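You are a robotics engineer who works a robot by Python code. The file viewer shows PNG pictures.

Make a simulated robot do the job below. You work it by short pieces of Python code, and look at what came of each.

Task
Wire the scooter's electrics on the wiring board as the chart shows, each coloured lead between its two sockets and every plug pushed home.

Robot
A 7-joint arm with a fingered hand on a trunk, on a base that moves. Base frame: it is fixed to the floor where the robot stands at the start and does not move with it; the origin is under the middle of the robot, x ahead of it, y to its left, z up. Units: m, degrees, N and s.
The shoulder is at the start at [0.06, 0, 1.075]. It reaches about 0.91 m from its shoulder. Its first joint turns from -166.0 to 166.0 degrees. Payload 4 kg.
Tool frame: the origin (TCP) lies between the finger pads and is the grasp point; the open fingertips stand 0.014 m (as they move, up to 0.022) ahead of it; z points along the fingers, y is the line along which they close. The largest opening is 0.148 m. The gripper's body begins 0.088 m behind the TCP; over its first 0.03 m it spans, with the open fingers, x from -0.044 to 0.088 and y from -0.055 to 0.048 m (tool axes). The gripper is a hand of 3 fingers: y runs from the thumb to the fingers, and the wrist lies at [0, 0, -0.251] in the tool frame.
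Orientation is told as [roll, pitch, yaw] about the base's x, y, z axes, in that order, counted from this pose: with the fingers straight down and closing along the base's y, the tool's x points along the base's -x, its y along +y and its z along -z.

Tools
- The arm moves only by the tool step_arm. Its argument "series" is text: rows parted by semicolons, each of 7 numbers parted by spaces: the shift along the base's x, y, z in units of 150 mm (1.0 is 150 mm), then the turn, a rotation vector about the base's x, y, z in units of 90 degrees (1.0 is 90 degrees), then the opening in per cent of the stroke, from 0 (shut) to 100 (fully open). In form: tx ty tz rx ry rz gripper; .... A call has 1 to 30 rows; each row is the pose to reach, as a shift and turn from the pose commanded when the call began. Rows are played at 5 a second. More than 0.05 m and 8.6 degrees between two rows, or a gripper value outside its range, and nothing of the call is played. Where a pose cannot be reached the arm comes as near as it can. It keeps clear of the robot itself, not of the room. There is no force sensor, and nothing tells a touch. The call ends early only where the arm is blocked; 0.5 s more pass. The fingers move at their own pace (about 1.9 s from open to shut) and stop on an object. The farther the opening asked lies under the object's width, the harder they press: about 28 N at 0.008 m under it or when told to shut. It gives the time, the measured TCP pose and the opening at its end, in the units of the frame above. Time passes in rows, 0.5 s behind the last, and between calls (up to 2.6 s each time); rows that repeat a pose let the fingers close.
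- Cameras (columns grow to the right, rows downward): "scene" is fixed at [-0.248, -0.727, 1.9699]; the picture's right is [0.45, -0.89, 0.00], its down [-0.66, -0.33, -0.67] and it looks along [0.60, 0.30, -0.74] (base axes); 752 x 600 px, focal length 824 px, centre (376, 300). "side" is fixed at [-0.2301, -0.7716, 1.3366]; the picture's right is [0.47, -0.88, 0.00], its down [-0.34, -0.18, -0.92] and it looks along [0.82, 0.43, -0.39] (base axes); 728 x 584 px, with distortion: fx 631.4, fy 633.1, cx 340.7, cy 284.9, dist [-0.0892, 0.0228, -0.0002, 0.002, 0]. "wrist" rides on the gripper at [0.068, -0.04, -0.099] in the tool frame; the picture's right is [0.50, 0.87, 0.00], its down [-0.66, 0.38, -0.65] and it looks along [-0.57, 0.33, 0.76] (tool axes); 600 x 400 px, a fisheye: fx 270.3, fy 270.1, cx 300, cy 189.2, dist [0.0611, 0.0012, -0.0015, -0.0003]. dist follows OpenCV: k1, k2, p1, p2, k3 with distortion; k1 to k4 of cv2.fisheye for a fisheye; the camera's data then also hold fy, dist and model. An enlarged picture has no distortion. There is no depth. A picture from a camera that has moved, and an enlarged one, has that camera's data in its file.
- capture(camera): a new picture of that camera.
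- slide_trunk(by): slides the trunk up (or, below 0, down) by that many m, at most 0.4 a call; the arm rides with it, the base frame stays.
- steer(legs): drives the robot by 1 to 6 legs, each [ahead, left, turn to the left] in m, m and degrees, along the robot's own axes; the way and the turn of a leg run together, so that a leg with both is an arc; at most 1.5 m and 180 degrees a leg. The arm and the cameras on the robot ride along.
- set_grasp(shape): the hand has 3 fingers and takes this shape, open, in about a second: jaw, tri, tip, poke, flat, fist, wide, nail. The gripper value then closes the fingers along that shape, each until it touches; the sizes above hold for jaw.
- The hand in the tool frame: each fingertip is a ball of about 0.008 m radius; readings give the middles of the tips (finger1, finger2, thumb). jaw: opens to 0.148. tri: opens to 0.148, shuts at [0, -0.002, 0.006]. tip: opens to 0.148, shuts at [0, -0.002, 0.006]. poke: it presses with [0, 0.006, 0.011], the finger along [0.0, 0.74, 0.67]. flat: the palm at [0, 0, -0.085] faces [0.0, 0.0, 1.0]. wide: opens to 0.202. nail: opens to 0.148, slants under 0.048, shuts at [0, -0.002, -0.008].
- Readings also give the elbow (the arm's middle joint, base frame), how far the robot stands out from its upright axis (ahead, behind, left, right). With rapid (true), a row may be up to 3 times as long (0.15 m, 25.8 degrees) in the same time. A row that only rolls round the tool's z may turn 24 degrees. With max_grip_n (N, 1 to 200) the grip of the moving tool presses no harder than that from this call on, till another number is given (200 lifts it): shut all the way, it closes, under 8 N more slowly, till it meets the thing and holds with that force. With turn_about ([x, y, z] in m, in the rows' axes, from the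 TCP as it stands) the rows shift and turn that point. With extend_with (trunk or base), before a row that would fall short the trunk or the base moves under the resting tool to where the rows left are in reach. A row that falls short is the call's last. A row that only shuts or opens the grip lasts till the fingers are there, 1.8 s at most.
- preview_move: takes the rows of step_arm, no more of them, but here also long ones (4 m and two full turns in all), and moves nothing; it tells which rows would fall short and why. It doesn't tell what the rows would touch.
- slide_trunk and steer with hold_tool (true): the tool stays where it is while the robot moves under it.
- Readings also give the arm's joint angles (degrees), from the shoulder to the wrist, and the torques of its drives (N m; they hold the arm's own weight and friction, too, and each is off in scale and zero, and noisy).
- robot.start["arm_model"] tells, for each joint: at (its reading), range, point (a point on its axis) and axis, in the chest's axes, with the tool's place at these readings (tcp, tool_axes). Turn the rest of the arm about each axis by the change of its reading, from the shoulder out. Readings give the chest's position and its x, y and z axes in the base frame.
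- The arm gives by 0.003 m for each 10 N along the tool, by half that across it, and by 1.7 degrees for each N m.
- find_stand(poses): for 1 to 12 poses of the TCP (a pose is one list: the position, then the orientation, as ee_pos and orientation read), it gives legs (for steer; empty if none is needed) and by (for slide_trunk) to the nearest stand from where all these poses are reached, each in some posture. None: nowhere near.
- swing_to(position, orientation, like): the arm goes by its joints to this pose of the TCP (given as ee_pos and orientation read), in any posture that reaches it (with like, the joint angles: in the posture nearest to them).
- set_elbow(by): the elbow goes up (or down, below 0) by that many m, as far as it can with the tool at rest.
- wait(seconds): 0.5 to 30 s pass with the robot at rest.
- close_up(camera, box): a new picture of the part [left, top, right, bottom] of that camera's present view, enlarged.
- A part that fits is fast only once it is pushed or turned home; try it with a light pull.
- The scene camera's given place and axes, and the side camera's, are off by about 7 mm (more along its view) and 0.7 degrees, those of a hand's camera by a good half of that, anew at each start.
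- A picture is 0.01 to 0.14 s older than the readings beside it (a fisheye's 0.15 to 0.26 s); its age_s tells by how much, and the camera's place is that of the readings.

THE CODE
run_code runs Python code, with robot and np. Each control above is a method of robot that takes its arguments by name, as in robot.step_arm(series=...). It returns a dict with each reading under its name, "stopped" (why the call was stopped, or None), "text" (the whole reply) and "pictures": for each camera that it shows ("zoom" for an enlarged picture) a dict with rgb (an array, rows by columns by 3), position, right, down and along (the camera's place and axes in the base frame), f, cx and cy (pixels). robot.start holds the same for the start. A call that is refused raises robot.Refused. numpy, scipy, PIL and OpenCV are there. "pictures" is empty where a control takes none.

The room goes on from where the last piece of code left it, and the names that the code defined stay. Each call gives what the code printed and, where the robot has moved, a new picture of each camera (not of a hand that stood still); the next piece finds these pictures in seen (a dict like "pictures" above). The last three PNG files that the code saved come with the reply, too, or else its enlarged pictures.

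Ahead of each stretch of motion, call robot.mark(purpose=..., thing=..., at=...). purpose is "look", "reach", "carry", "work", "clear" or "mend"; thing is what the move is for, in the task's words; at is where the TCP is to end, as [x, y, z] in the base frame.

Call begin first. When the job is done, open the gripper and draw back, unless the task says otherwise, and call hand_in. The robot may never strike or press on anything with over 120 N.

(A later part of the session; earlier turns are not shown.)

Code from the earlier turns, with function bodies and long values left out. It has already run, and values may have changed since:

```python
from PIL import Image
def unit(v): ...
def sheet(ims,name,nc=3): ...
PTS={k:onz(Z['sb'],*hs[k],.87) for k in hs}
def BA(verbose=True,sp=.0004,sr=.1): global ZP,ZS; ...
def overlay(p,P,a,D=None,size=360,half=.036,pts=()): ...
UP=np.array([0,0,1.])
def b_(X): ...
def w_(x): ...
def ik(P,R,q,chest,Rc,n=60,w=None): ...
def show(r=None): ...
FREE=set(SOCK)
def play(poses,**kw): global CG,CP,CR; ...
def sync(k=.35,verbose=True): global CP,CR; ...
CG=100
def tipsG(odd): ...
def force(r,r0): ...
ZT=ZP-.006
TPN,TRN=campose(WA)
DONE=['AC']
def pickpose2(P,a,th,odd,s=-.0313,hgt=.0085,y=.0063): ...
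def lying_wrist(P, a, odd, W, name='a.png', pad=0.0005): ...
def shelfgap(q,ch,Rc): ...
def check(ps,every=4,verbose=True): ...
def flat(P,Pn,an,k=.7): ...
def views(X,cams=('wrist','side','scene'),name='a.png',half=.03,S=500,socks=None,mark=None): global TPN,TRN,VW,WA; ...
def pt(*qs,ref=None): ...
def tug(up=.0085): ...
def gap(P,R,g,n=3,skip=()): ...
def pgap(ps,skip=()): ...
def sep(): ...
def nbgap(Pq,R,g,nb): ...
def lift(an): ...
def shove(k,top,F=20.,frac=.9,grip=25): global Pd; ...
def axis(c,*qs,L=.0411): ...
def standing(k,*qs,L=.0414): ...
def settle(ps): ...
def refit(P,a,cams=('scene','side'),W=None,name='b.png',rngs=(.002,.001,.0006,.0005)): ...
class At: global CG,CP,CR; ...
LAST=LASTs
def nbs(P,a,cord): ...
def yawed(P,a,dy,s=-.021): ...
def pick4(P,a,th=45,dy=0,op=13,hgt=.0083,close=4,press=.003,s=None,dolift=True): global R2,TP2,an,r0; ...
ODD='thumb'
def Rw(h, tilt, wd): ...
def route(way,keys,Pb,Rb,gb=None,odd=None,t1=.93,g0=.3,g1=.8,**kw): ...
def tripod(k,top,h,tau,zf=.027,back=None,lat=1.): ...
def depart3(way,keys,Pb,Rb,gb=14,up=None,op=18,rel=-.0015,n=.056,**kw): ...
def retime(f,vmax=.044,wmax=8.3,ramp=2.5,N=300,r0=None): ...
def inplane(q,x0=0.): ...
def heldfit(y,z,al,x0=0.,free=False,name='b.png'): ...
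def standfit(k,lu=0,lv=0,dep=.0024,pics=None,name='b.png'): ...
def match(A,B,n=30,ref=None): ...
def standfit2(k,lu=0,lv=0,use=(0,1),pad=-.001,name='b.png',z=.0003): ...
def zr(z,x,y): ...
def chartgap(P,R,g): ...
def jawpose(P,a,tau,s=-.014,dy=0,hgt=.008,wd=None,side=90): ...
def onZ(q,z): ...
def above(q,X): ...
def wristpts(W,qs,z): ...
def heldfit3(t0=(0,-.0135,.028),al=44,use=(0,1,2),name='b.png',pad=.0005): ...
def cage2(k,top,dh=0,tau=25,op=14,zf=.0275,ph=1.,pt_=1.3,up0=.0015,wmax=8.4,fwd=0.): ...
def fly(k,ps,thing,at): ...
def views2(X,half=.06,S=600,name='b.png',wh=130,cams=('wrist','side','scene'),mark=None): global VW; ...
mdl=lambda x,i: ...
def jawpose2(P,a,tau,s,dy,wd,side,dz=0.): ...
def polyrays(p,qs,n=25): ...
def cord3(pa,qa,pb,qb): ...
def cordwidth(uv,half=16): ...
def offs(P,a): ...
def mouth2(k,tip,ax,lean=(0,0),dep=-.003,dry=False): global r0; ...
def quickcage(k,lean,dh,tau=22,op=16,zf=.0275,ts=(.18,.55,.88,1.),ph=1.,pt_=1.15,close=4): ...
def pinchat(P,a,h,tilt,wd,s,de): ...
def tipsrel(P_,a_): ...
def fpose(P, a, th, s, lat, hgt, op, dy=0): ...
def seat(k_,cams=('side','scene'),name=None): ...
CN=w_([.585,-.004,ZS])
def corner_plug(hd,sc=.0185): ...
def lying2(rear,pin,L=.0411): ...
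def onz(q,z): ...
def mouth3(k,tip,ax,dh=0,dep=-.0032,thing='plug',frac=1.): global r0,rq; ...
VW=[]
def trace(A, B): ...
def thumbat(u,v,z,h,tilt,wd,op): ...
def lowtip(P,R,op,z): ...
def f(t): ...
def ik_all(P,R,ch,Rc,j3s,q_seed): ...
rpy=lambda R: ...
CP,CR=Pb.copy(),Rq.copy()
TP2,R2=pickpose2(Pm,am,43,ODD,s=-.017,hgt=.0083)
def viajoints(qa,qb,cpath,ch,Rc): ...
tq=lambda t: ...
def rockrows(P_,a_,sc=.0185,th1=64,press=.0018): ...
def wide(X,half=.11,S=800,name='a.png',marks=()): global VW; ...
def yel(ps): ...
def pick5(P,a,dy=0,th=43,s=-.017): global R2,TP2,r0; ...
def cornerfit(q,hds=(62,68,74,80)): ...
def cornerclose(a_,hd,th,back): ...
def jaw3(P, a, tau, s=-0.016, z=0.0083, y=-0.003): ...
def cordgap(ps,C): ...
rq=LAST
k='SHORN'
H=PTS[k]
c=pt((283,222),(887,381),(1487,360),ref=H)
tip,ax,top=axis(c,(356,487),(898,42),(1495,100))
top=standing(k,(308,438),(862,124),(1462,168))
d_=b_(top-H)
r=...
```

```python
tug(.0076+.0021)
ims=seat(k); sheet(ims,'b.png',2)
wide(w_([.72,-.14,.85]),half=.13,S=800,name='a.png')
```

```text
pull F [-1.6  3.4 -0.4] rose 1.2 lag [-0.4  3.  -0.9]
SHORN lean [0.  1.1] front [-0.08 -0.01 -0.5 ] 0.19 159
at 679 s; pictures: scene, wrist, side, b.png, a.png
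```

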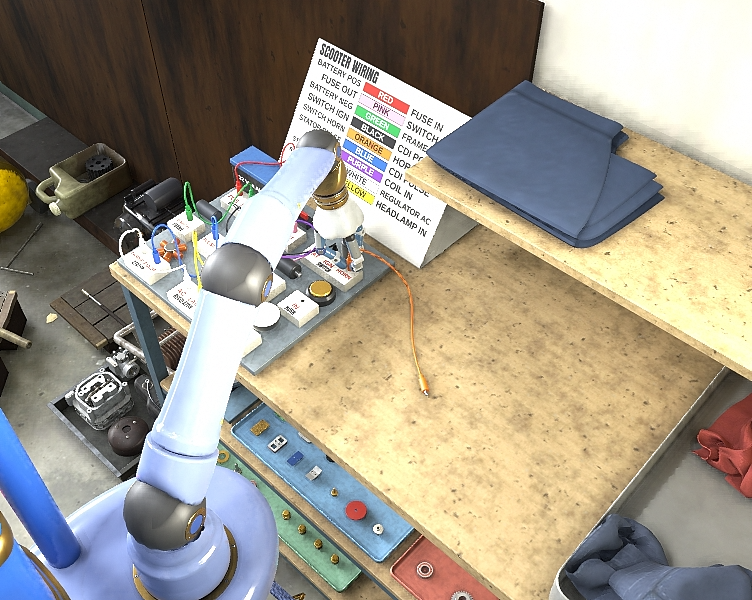

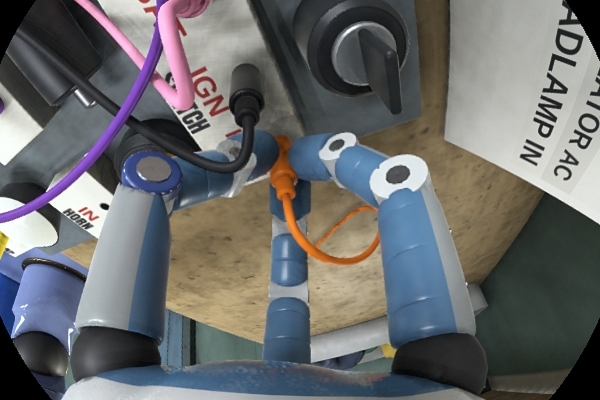

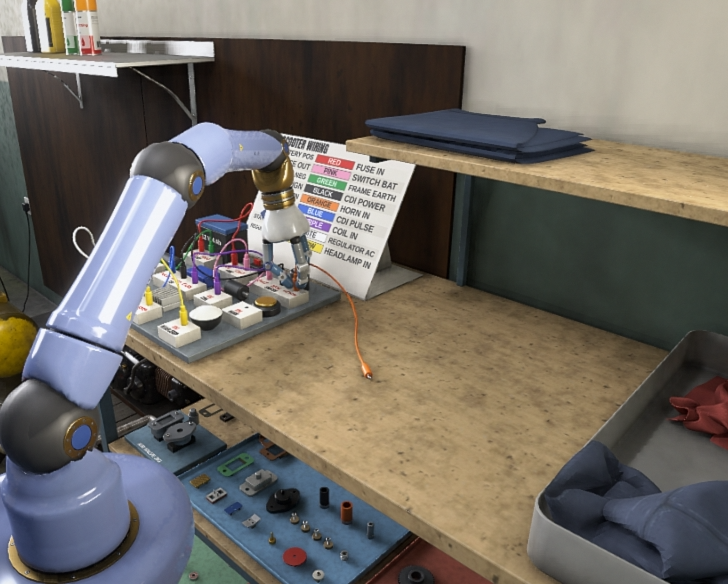

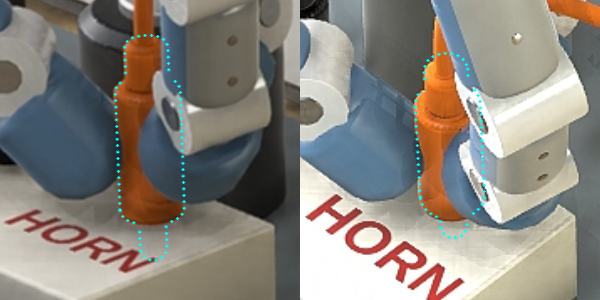

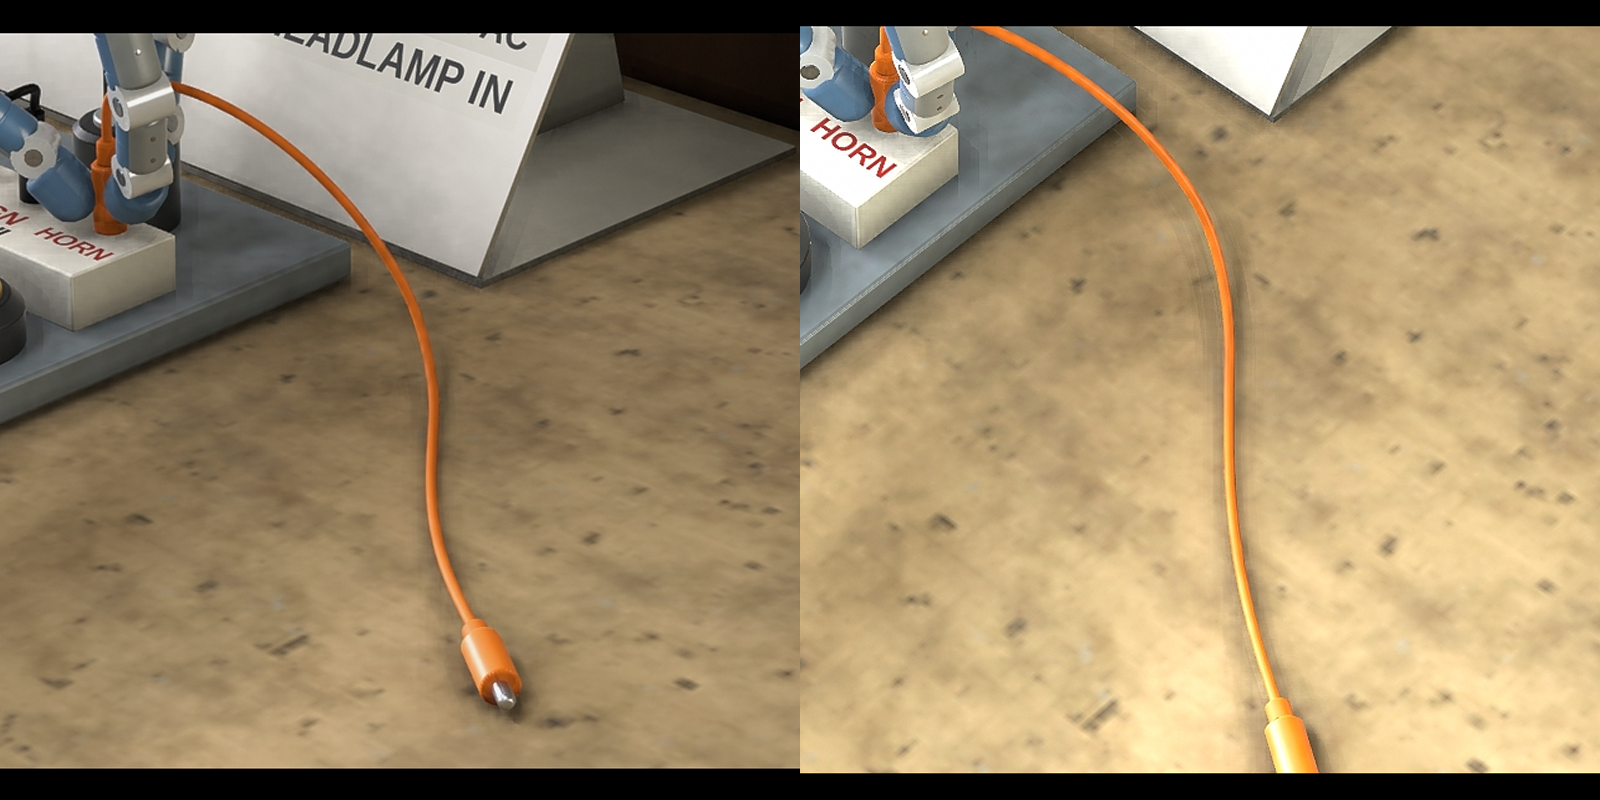

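```python
pin=onz((504,699),ZP); rear=pt((473,628),(1277,707)); rear[2]=ZP; a0=unit(pin-rear); print(np.linalg.norm(pin-rear))
OC=trace([(180,88),(270,135),(360,220),(420,330),(432,440),(436,540),(470,620)],[(980,25),(1060,70),(1150,140),(1212,240),(1228,370),(1232,500),(1255,630),(1275,700)])
V2,av2=refit(rear+a0*.0347,a0)
ch=np.array(LAST['chest position']); Rc_=np.array(LAST['chest axes']).T
V2[2]=ZP; av2=unit(av2*[1,1,0])
for dy in (0,5,10):
    Pq,Rq=pickpose2(*yawed(V2,av2,dy,-.017),43,ODD,s=-.017)
    for j3 in (-10,10,30):
        q,e,el=ik(Pq+UP*.014,Rq,np.array([0,40,j3,80,-30,100,-30.]),ch,Rc_,100); print(dy,np.round(q),round(e,4),round(shelfgap(q,ch,Rc_),3),chartgap(Pq,Rq,13),gap(Pq,Rq,13,n=1))
```

```text
point [ 656.3 -229.1  827.3] miss [0.1 0.1]
0.03772307069167064
[ 0.746 -0.015  0.918] 2.4 0.0
[ 0.762 -0.039  0.902] 0.0 0.12
[ 0.779 -0.066  0.873] 0.0 0.27
[ 0.781 -0.093  0.839] 0.0 0.42
[ 0.756 -0.122  0.816] 0.0 0.59
[ 0.714 -0.163  0.809] 0.0 0.78
[ 0.66  -0.225  0.827] 0.0 0.99
front(b) [ 0.6375 -0.2564  0.826 ] hd -125.1 pitch -0.5 0.14 191
0 [ -6.  42.  -1.  73. -31.  95. -44.] 0.0 0.035 145 [('chart', 107)]
0 [ -1.  42.   7.  73. -35.  97. -41.] 0.0 0.035 145 [('chart', 107)]
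0 [  3.  43.  14.  73. -38.  98. -39.] 0.0 0.035 145 [('chart', 107)]
5 [ -6.  40.   0.  77. -33.  92. -46.] 0.0 0.039 154 [('chart', 117)]
5 [  1.  41.  11.  77. -39.  94. -42.] 0.0001 0.039 154 [('chart', 117)]
5 [  5.  41.  19.  77. -42.  97. -39.] 0.0 0.039 154 [('chart', 117)]
10 [ -7.  38.   1.  81. -35.  88. -48.] 0.0 0.044 164 [('board', 119)]
10 [  1.  39.  12.  81. -41.  91. -44.] 0.0 0.044 164 [('board', 119)]
10 [  8.  40.  23.  81. -46.  95. -40.] 0.0 0.044 164 [('board', 119)]
at 679 s; pictures: b.png
```

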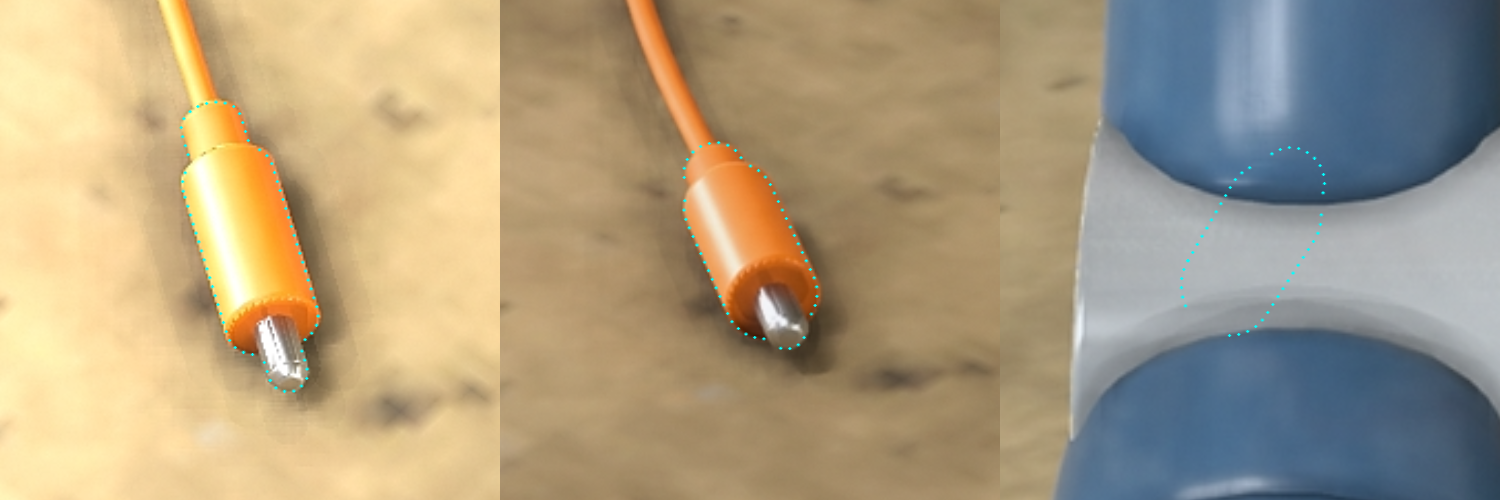

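```python
Pq,Rq=pickpose2(*yawed(V2,av2,3,-.017),43,ODD,s=-.017)
P0=CP+w_([0,.0015,-.0006]); pre=[(P0,CR,8),(P0+UP*.004,CR,12),(P0+UP*.016,CR,14),(P0+UP*.040,CR,14)]
way=[(.722,.008,.945),(.67,-.04,.95),(.62,-.12,.922),(.605,-.20,.885),(.625,-.232,.862)]
with At(*pre[-1]):
    rt=route(way,[(.15,136,13,135),(.42,178,22,105),(.70,218,36,75)],Pq+UP*.014,Rq,gb=13,t1=.92,r0=.8,vmax=.04)
ps=settle(pre+rt); check(ps,every=2); pgap(ps)
print([np.round(b_(p[0]-p[1][:,2]*.251),3).tolist() for p in ps[::2]])
OCc=np.array([H+UP*.036,H+UP*.055,OC[0],OC[1],OC[2],OC[3],w_([.755,-.125,ZT+.003]),w_([.705,-.175,ZT+.002]),rear])
print(cordgap(ps,OCc)); print([nbgap(*p,nbs(V2,av2,(.70,-.18)))[0][0] for p in ps[-7:]])
```

```text
1 [-16  40  12  61 -19  78  78] [0.74  0.016 0.883] 0.105
   3 [-16  40  12  55 -19  85  76] [0.74  0.016 0.919] 0.098
   5 [-13  28  13  69 -19  80  71] [ 0.702 -0.007  0.953] 0.087
   7 [-11  23  15  78 -22  79  58] [ 0.674 -0.036  0.951] 0.09
   9 [-10  20  16  83 -25  79  44] [ 0.656 -0.057  0.945] 0.097
   11 [ -8  19  17  87 -28  80  31] [ 0.639 -0.082  0.937] 0.101
   13 [ -6  20  18  90 -31  83  18] [ 0.625 -0.109  0.927] 0.102
   15 [ -5  22  18  91 -34  86   4] [ 0.614 -0.136  0.915] 0.097
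   17 [ -2  25  19  91 -36  90 -10] [ 0.605 -0.168  0.901] 0.079
   19 [  2  30  19  88 -37  94 -25] [ 0.605 -0.2    0.885] 0.048
   21 [  4  38  17  80 -39  97 -38] [ 0.628 -0.234  0.86 ] 0.035
   23 [  3  42  15  75 -40  97 -40] [ 0.646 -0.243  0.85 ] 0.037
   24 [  3  42  15  75 -40  97 -40] [ 0.647 -0.243  0.85 ] 0.037
rows 25 ik err 0.0 shelf gap 0.035 joint margin 18 lowest [41, 45, 56, 80, 100, 114, 113, 112, 109, 107, 103, 97, 91, 84, 78, 71, 65, 58, 51, 43, 33, 21, 13, 11, 10]
least gap ('bSW', 5) at row 0 of 25 [5, 8, 10, 21, 42, 72, 78, 80, 83, 83, 82, 81, 81, 81, 80, 82, 88, 96, 106, 117, 128, 130, 117, 113, 113]
[[0.711, 0.057, 1.125], [0.711, 0.057, 1.141], [0.692, 0.051, 1.184], [0.646, 0.024, 1.196], [0.63, 0.02, 1.188], [0.62, 0.016, 1.176], [0.616, 0.007, 1.16], [0.622, 0.0, 1.14], [0.636, -0.013, 1.116], [0.658, -0.04, 1.091], [0.698, -0.073, 1.059], [0.733, -0.096, 1.036], [0.738, -0.098, 1.034]]
[10, 11, 7, -1, 9, 26, 38, 44, 52, 60, 69, 78, 88, 99, 112, 106, 96, 84, 70, 53, 33, 17, 14, 15, 15]
[68.3, 51.8, 30.3, 11.3, 5.5, 6.8, 6.9]
at 679 s; pictures: none, as the robot has not moved
```

```python
way=[(.722,.008,.947),(.67,-.04,.952),(.62,-.12,.922),(.604,-.198,.886),(.626,-.231,.866)]
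with At(*pre[-1]):
    rt=route(way,[(.15,136,13,135),(.42,178,22,105),(.70,218,36,76)],Pq+UP*.014,Rq,gb=13,t1=.92,r0=.8,vmax=.04)
ps=settle(pre+rt); check(ps,verbose=False)
robot.mark(purpose='clear',thing='orange plug in SWITCH HORN',at=ps[4][0].tolist())
r=play(ps[:5]); DONE.append(k); FREE.remove(k)
robot.mark(purpose='reach',thing='second plug of the orange lead',at=Pq.tolist())
r=play(ps[5:]); W=sync(); show()
views(V2-av2*.014,half=.04,S=550)
V3,av3=refit(V2,av2,name='c.png')
Pn,an_=lying_wrist(V2,av2,ODD,W,name='b.png')
```

```text
rows 25 ik err 0.0 shelf gap 0.031 joint margin 18 lowest [41, 45, 56, 80, 101, 116, 116, 114, 111, 109, 105, 99, 92, 85, 78, 71, 64, 57, 50, 43, 35, 24, 14, 11, 10]
err mm [-0.9  0.2  0.3] deg [-0.15  0.32  0.06]
t 684.7 tcp(b) [ 0.6461 -0.2432  0.8504] ori [-43.3, 0.2, -47.9] open 0.0199 q [4.2, 42.4, 17.2, 74.8, -41.1, 97.9, -39.1] elbow [ 0.4385 -0.1694  1.1424] chest [ 0.1263 -0.158   0.9143]
tips [ 15.1   9.    5.9 -16.2   8.9   5.5   0.4 -18.2   6. ] tau [0.35, -23.6, 0.85, -4.7, -0.43, 0.62, -0.08]
front(b) [ 0.6379 -0.2561  0.8257] hd -124.6 pitch -0.2 0.13 123
wrist sees it off by [ 0.7 -0.3  0. ] turn 0.0 0.04 69
at 685 s; pictures: scene, wrist, side, a.png, c.png, b.png
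```

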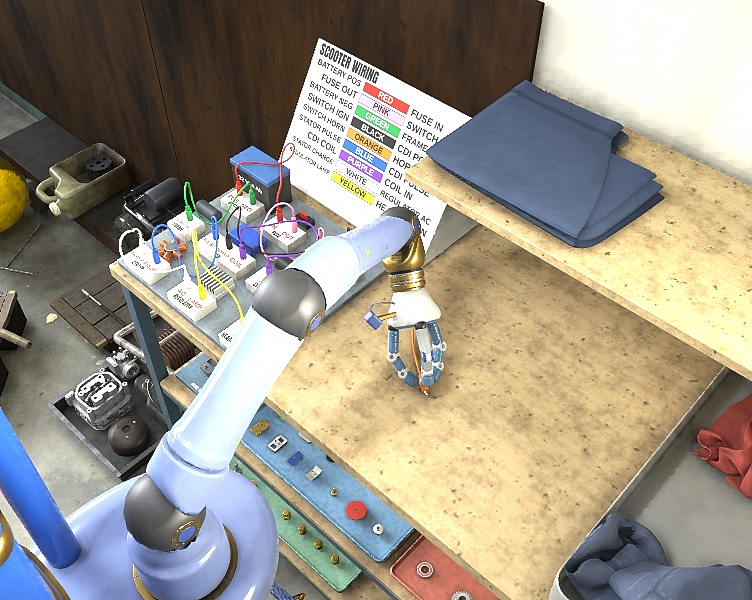

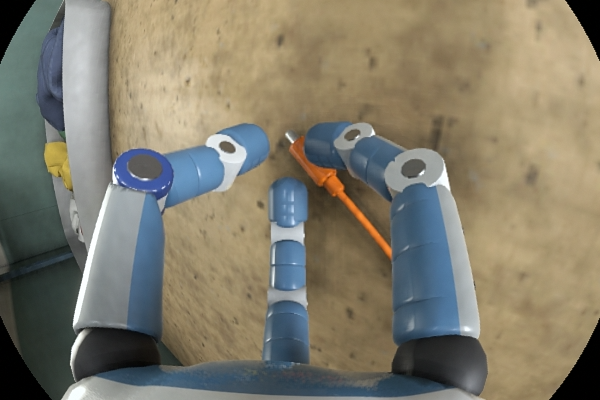

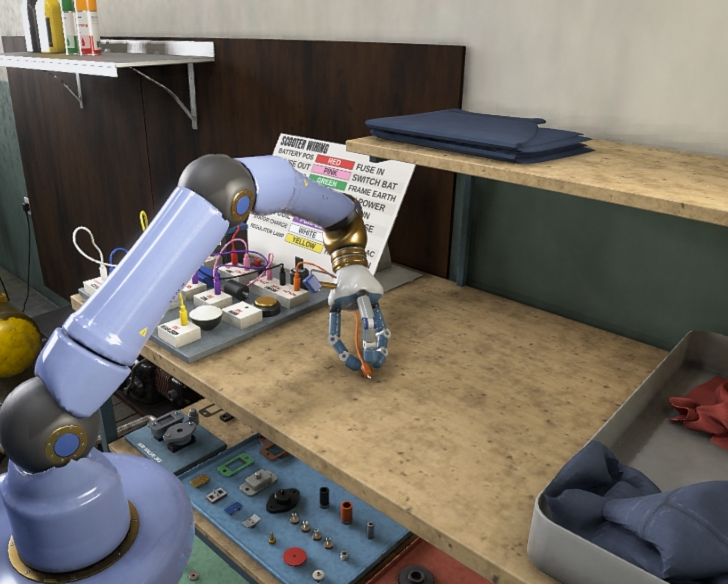

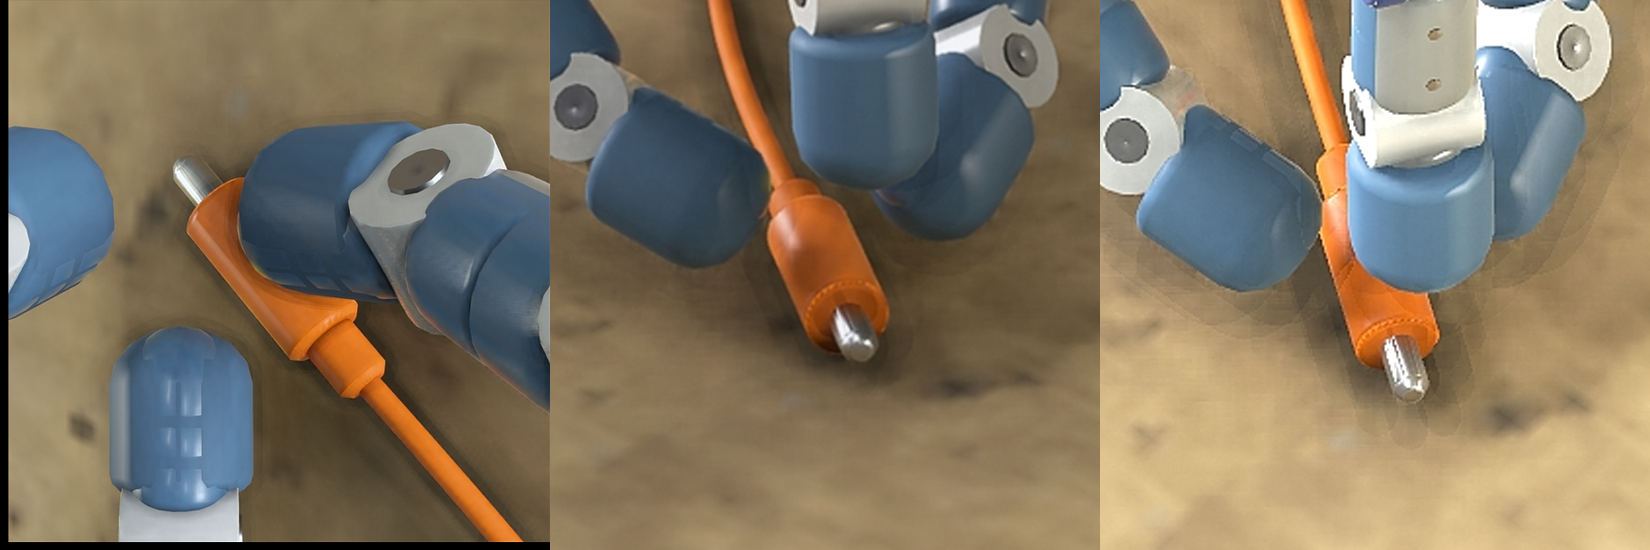

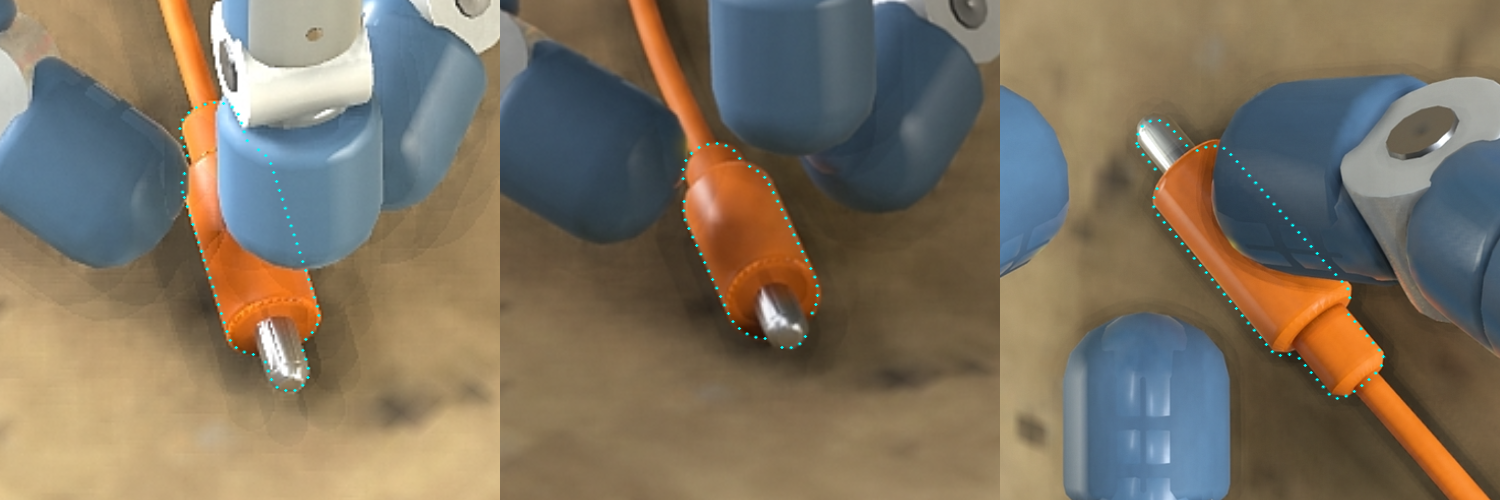

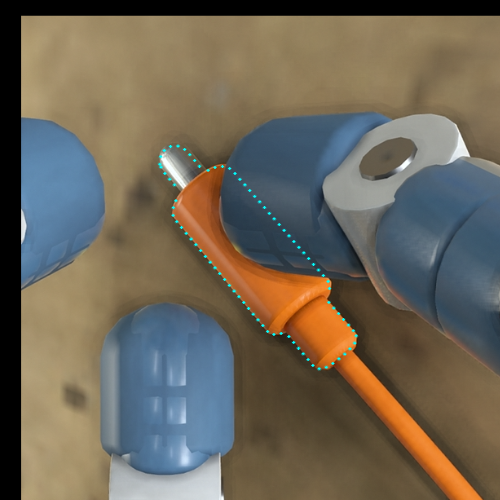

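```python
Pm,am=flat(V2,Pn,an_,.6)
pick5(Pm,am,0,s=-.0175)
```

```text
tcp-cmd [1.  0.8 1.8] F [ 0.2 -0.5  2.9] tips [[12.0, 2.9, 5.2], [-11.3, 4.0, 5.5], [-0.2, -10.2, 4.4]] sep 23.3
at 687 s; pictures: scene, wrist, side, b.png
```

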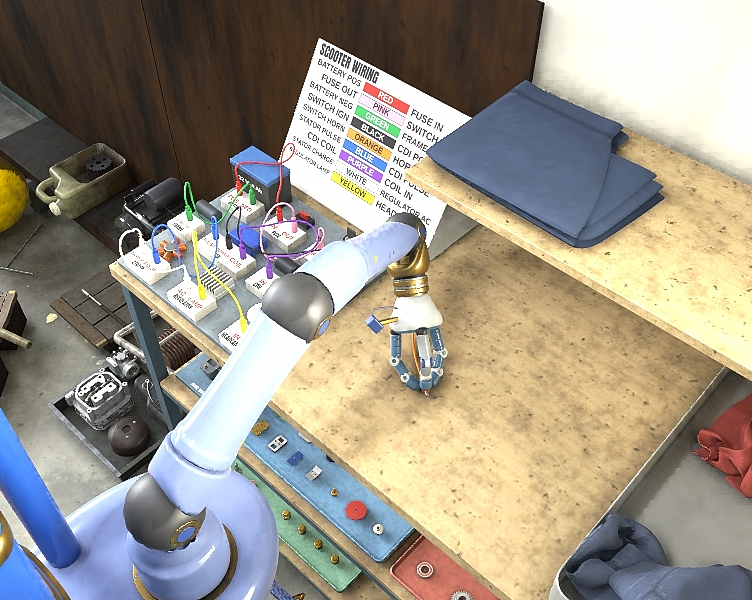

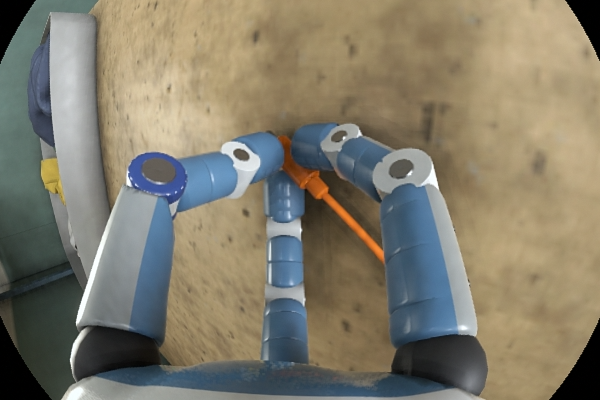

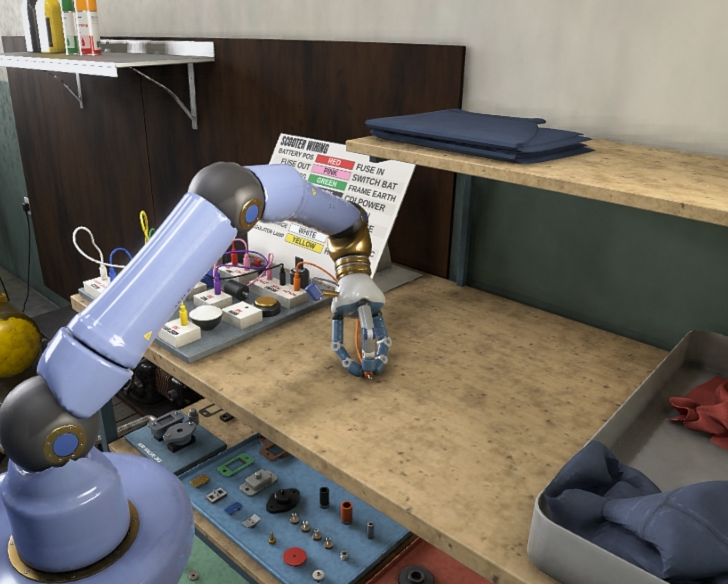

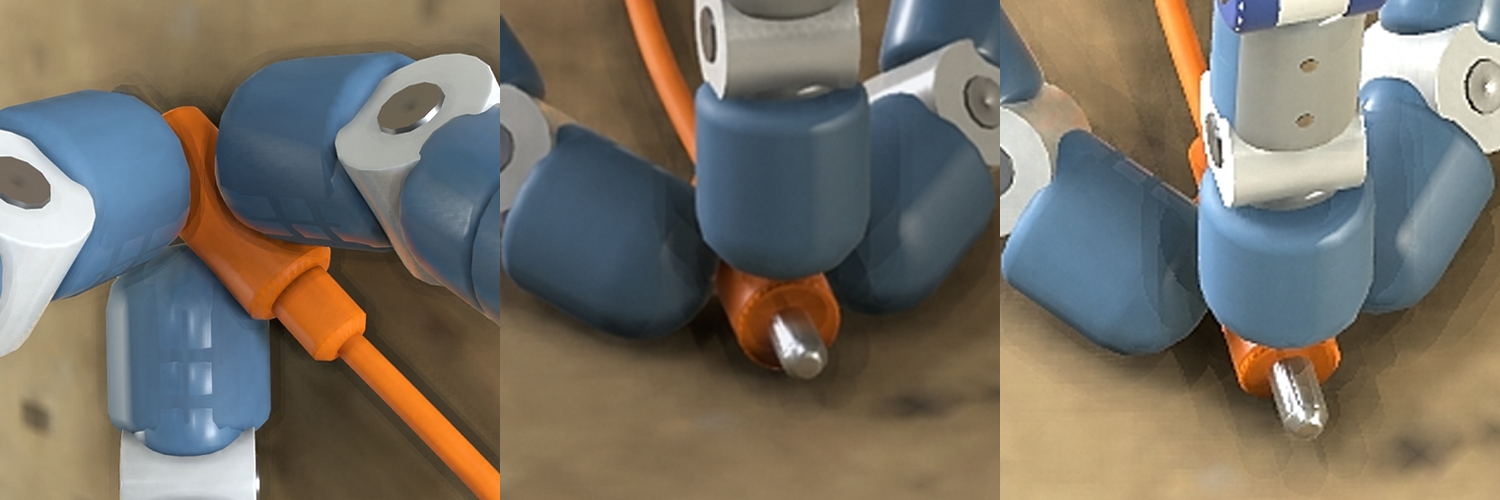

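```python
pre=[(TP2+UP*z-am*b,CR,CG) for z,b in ((.001,0),(.005,0),(.012,.001))]
Pc,ac=corner_plug(62,.0175); Pb,Rb=pickpose2(Pc+UP*.008,ac,43,ODD,s=-.0175,hgt=.0083)
way=[(.626,-.226,.860),(.596,-.188,.882),(.582,-.125,.902),(.58,-.055,.902)]
with At(*pre[-1]):
    rt=route(way,[(.17,226,39,70),(.40,188,19,92),(.59,138,10,185),(.78,90,28,243)],Pb,Rb,t1=.94,vmax=.034)
ps=settle(pre+rt)
check(ps,every=2); pgap(ps)
SO=PTS['SHORN']+UP*.04
print([int(np.linalg.norm(p[0]-SO)*1000) for p in ps])
print([np.round(b_(p[0]-p[1][:,2]*.251),3).tolist() for p in ps[:16:2]]); print(yel(ps))
```

```text
1 [  4  44  17  74 -40  98 -37] [ 0.647 -0.243  0.841] 0.043
   3 [  3  42  15  75 -39  97 -36] [ 0.644 -0.239  0.85 ] 0.037
   5 [  1  31  16  90 -39  88 -22] [ 0.618 -0.219  0.865] 0.051
   7 [  1  22  16  98 -35  81  -8] [ 0.602 -0.198  0.877] 0.076
   9 [  2  16  16 102 -29  75   3] [ 0.593 -0.181  0.885] 0.095
   11 [  2  11  15 105 -23  69  14] [ 0.588 -0.164  0.892] 0.115
   13 [  3   8  14 108 -17  65  25] [ 0.585 -0.148  0.897] 0.13
   15 [  4   5  13 110 -11  61  35] [ 0.583 -0.134  0.9  ] 0.142
   17 [  4   2  12 112  -4  57  45] [ 0.582 -0.12   0.903] 0.151
   19 [  6   1  11 114   4  55  53] [ 0.581 -0.105  0.905] 0.156
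   21 [  7   0  10 115  13  53  60] [ 0.58  -0.09   0.905] 0.159
   23 [  8   0   9 117  23  53  66] [ 0.58  -0.075  0.905] 0.162
   25 [  9   1   8 119  33  52  71] [ 0.58  -0.058  0.903] 0.167
   27 [ 10   1   7 124  46  49  75] [ 0.581 -0.041  0.898] 0.181
   29 [ 10   1   7 128  58  46  75] [ 0.583 -0.019  0.89 ] 0.196
   31 [  8   2   9 129  60  43  75] [ 0.585 -0.004  0.882] 0.197
   32 [  8   2   9 129  60  43  75] [ 0.585 -0.003  0.882] 0.197
rows 33 ik err 0.0 shelf gap 0.036 joint margin 16 lowest [-1, 3, 10, 12, 18, 26, 32, 37, 42, 46, 50, 54, 57, 60, 62, 63, 65, 66, 67, 68, 68, 67, 67, 66, 65, 64, 62, 60, 57, 52, 47, 45, 45]
least gap ('bHORN', 9) at row 31 of 33 [106, 106, 105, 113, 124, 123, 120, 115, 111, 109, 108, 108, 109, 109, 108, 108, 107, 102, 95, 89, 84, 79, 72, 66, 59, 53, 47, 41, 31, 20, 12, 9, 9]
[282, 281, 279, 277, 273, 266, 260, 255, 250, 245, 240, 235, 230, 225, 221, 216, 212, 208, 203, 199, 195, 191, 187, 183, 179, 175, 171, 167, 163, 159, 156, 154, 154]
[[0.746, -0.103, 1.02], [0.746, -0.102, 1.031], [0.712, -0.083, 1.042], [0.652, -0.064, 1.073], [0.619, -0.068, 1.1], [0.595, -0.078, 1.121], [0.576, -0.086, 1.135], [0.56, -0.095, 1.144]]
[260, 260, 260, 254, 236, 211, 197, 184, 173, 163, 154, 146, 139, 134, 132, 132, 134, 139, 144, 152, 149, 143, 139, 136, 133, 131, 130, 129, 128, 123, 115, 112, 112]
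at 687 s; pictures: none, as the robot has not moved
```

```python
robot.mark(purpose='carry',thing='second plug of the orange lead',at=Pb.tolist())
r=play(ps); print(tipsG(ODD),round(sep(),1))
W=sync()
views(Pc+UP*.008-ac*.014,half=.034,S=600,socks=['HORNIN'],mark=CN,cams=('wrist','side'))
```

```text
[[11.4, 4.6, 5.4], [-10.4, 4.1, 5.2], [-0.2, -10.2, 4.4]] 21.8
err mm [ 0.9 -1.6 -0.6] deg [-0.21  0.21 -0.07]
HORNIN 0.5 ok;
at 697 s; pictures: scene, wrist, side, a.png
```

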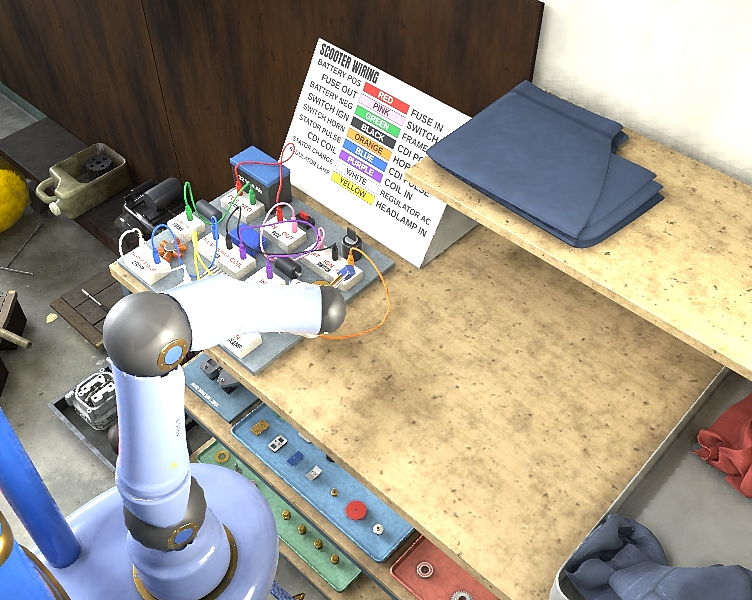

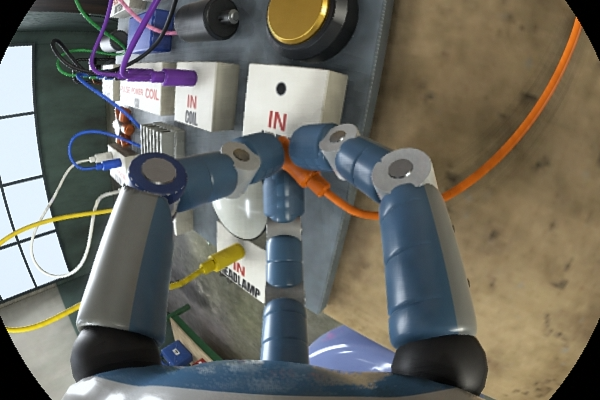

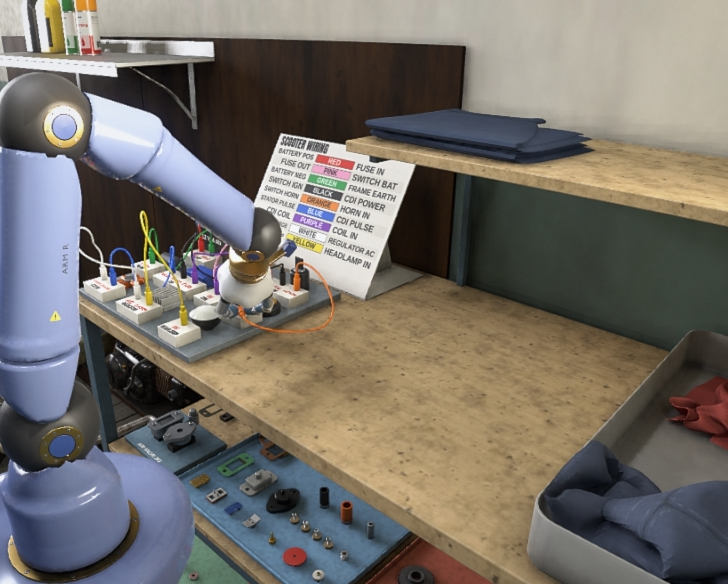

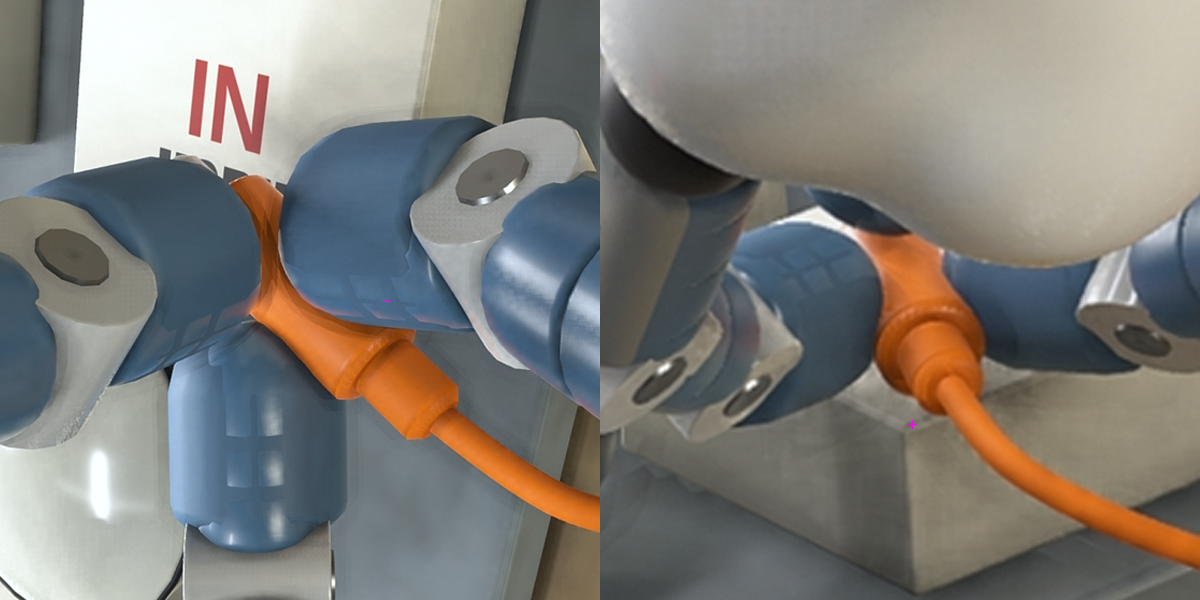

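```python
P_,a_=lying2([(434,417),(944,382)],(191,175))
ps,Pc,ac=rockrows(P_,a_,sc=.0162,th1=63,press=.0015)
check(ps,verbose=False); print([gap(*p,n=2) for p in ps[-2:]]); tipsrel(P_,a_)
Image.fromarray(np.hstack([overlay(VW[i][0],P_,a_,size=500,half=.03) for i in (0,1)])).save('b.png')
```

```text
point [ -6.6 -15.5  12.6] miss [0.2 0.2]
front [ 8.9 15.6 13.5] hd 63.6 pitch 1.6 disc 19.1
shift [-1.7 -1.1 -7.2] thumb s -7.8 opens ahead by 5.6 ends ahead of corner 5.6
rows 9 ik err 0.0 shelf gap 0.2 joint margin 9 lowest [41, 37, 36, 30, 29, 27, 25, 23, 23]
[[('bHORN', 3), ('board', 6)], [('bHORN', 3), ('board', 6)]]
tips along/off [(18.7, 13.1), (17.8, 10.9), (7.8, 15.3)]
axis at tips [-0.7 11.5  5.7] -23.3
at 697 s; pictures: b.png
```

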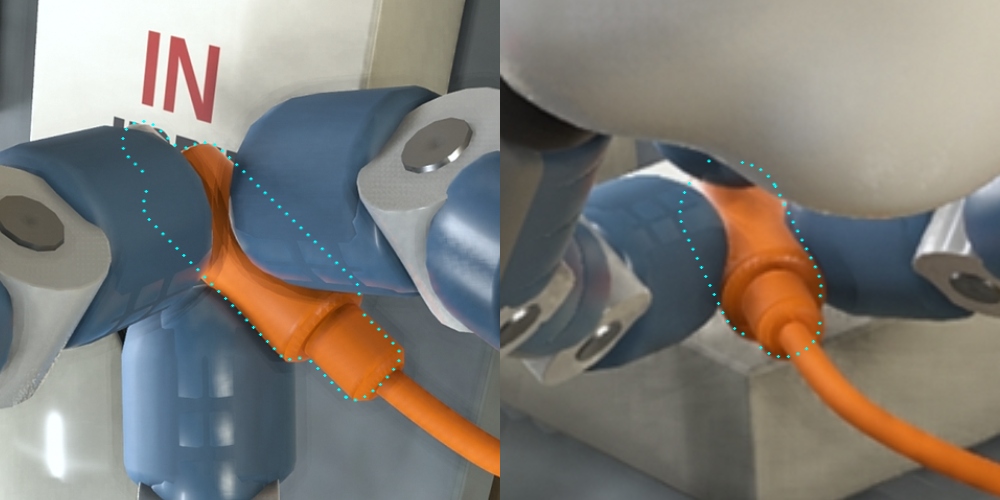

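```python
ps,Pc,ac=rockrows(P_,a_,sc=.0163,th1=63,press=.0017)
ps=[(P-ac*(.002 if i>=3 else 0),R,g) for i,(P,R,g) in enumerate(ps)]
check(ps,verbose=False); print([gap(*p,n=2) for p in ps[-2:]])
robot.mark(purpose='work',thing='second plug of the orange lead: seat it deeper in the grip on the block corner',at=ps[-1][0].tolist())
r0=LAST; r=play(ps); print('F',force(r,r0),tipsG(ODD),np.round(b_(np.array(r['ee_pos'])-CP)*1000,1))
views(Pc-ac*.016,half=.034,S=600,mark=CN,cams=('wrist',))
```

```text
shift [-1.6 -1.  -7.2] thumb s -7.8 opens ahead by 5.6 ends ahead of corner 5.7
rows 9 ik err 0.0 shelf gap 0.2 joint margin 9 lowest [41, 37, 36, 30, 29, 27, 25, 23, 22]
[[('bHORN', 4), ('board', 6)], [('bHORN', 4), ('board', 6)]]
F [ 2.6 -0.1 -0.1] [[14.3, 8.0, 5.8], [-15.2, 9.1, 5.1], [0.5, -18.0, 6.8]] [ 1.2  0.6 -0.7]
at 701 s; pictures: scene, wrist, side, a.png
```

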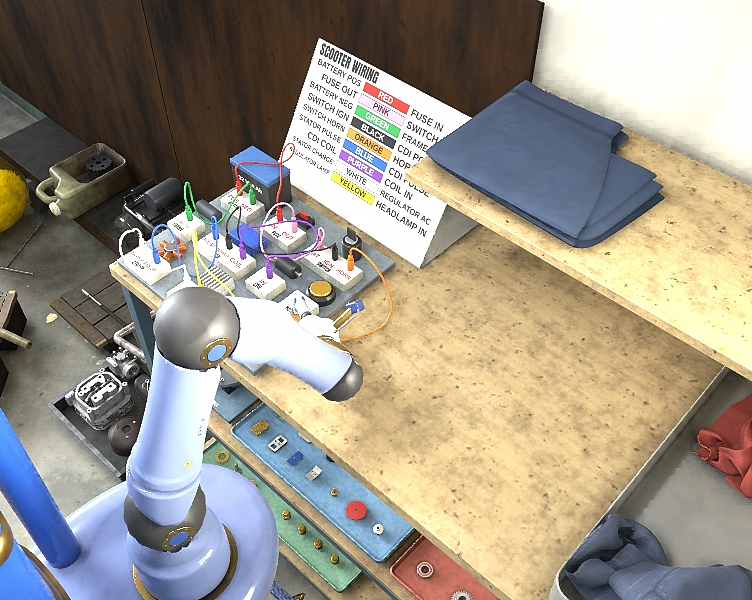

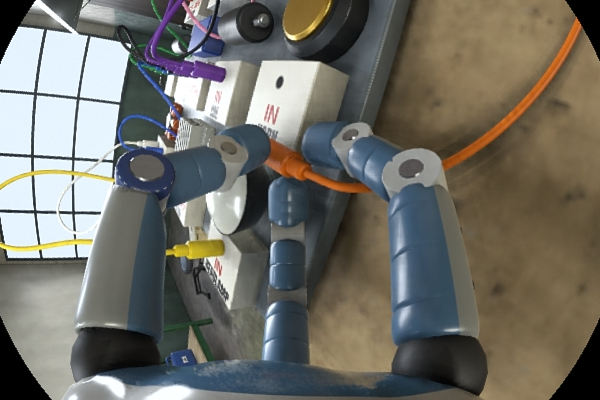

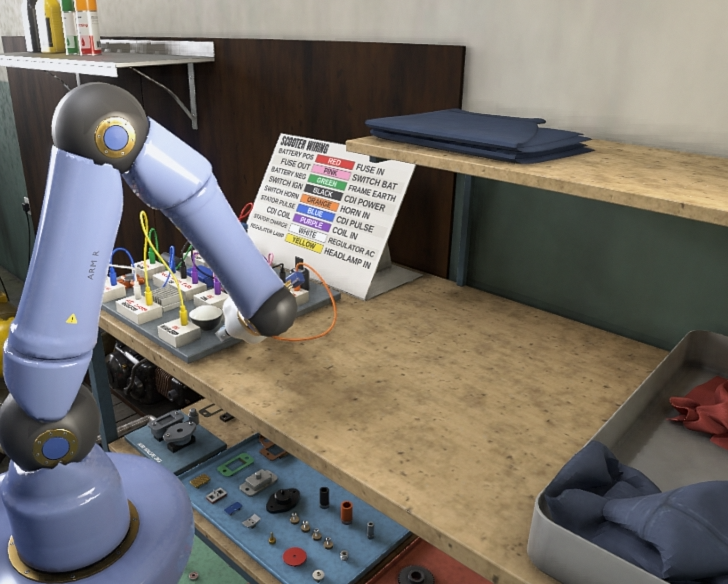

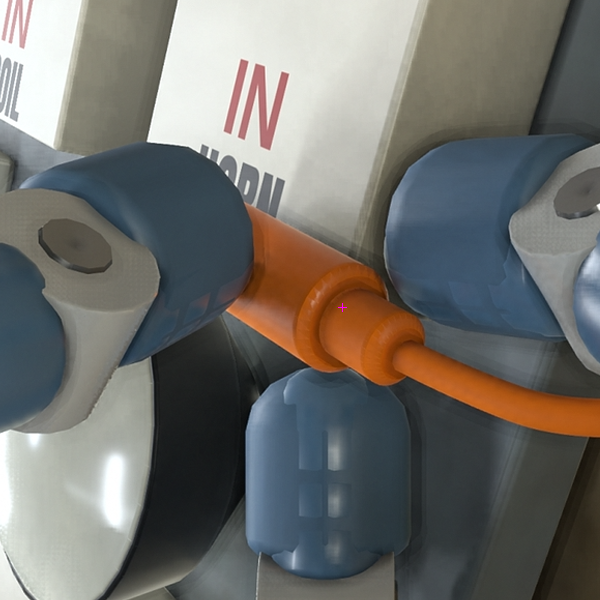

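```python
P_,a_=cornerfit((400,356),hds=(80,86,92,98,104))
views(CN+UP*.004,half=.034,S=600,mark=CN,cams=('wrist','side','scene'),socks=['HORNIN'])
```

```text
80 [ 6.1 15.2  0. ] 81.5 0.07 15
86 [ 1.1 16.1  0. ] 89.8 0.05 18
92 [-0.1 17.3  0. ] 89.2 0.04 12
98 [-4.5 17.8  0. ] 94.6 0.19 19
104 [-5.8 12.8  0. ] 98.6 0.18 13
tips along/off [(28.4, 12.9), (16.3, 20.1), (10.9, 14.0)]
axis at tips [ 1.8 -2.   5.7] -18.8
[[10.3, -12.3, -2.9], [-16.6, -0.2, -3.6], [3.6, 5.3, 19.8]]
HORNIN 0.9 ok;
at 707 s; pictures: b.png, a.png
```

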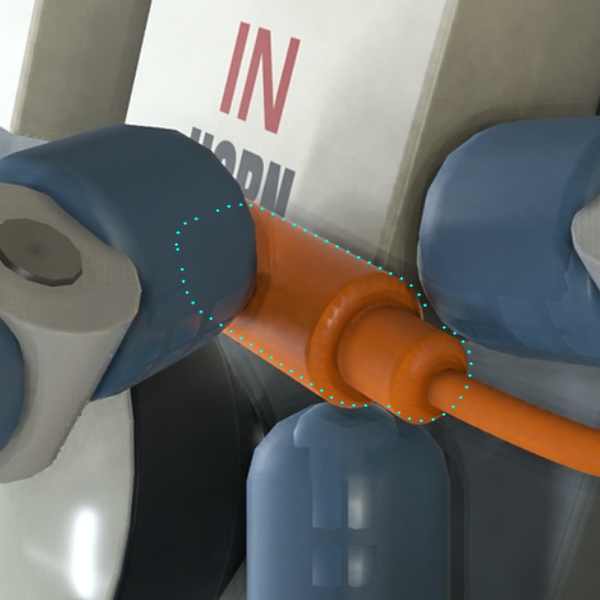

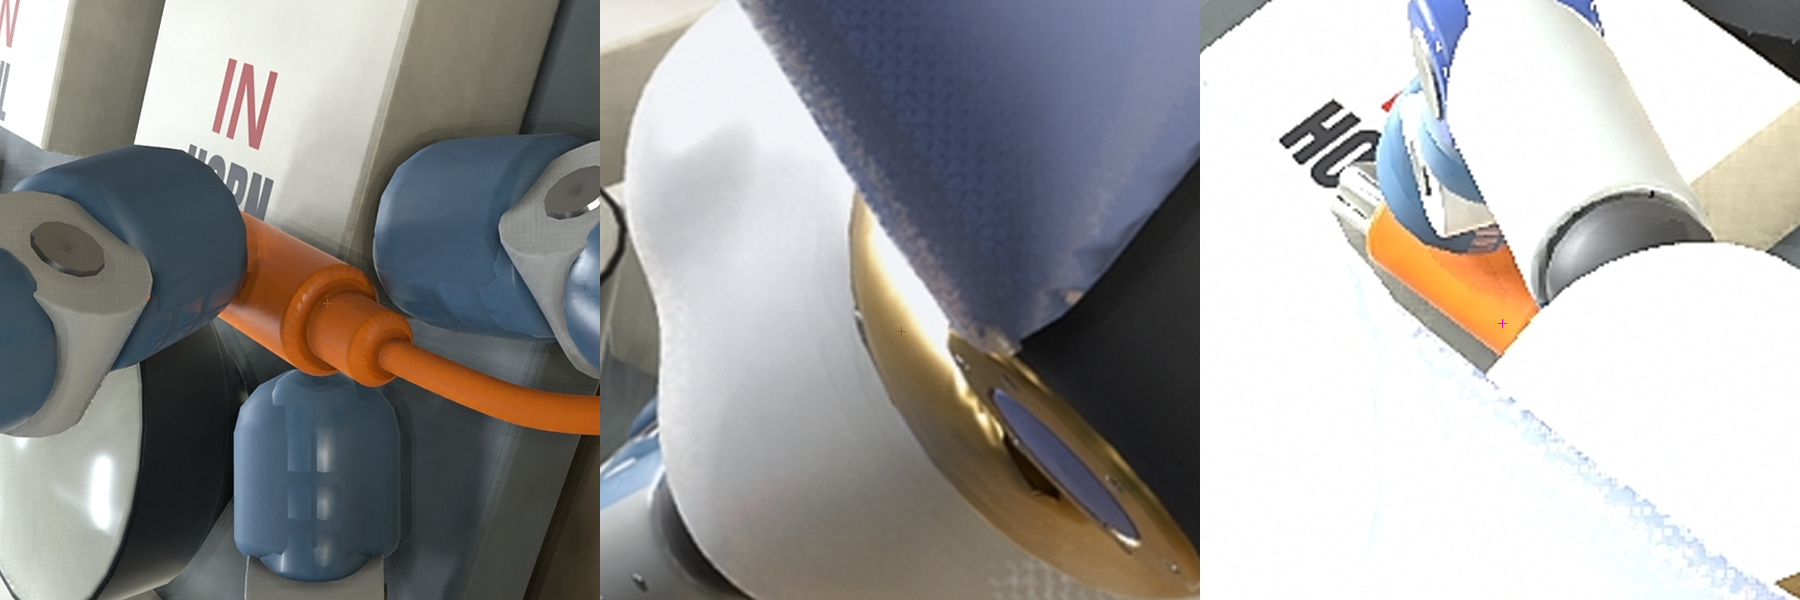

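```python
print(np.round(b_(onz((1352,192),ZS+.006)-CN)*1000,1),np.round(b_(onz((388,357),ZS+.006)-CN)*1000,1))
r=play([(CP+UP*.0005,CR,4),(CP+UP*.0008,CR,4),(CP+UP*.002,CR,4)],max_grip_n=4)
print(tipsG(ODD),round(sep(),1),np.round(b_(np.array(r['ee_pos'])-CP)*1000,1),force(r,r0))
views(CN+UP*.004,half=.034,S=600,mark=CN,cams=('wrist','scene'),name='b.png')
print([np.round(b_(TPN+TRN@np.array(t)-CN)*1000,1).tolist() for t in LAST['fingertips']])
```

```text
[-1.2 23.   6. ] [  0.  -19.3   6. ]
[[10.4, 7.1, 4.6], [-10.7, 6.2, 5.0], [0.1, -15.3, 5.4]] 21.1 [0.7 0.8 0.6] [ 2.8  0.5 -0.7]
[[6.5, -11.9, -0.8], [-12.0, -1.8, -0.3], [2.1, 2.5, 18.8]]
at 711 s; pictures: scene, wrist, side, b.png
```

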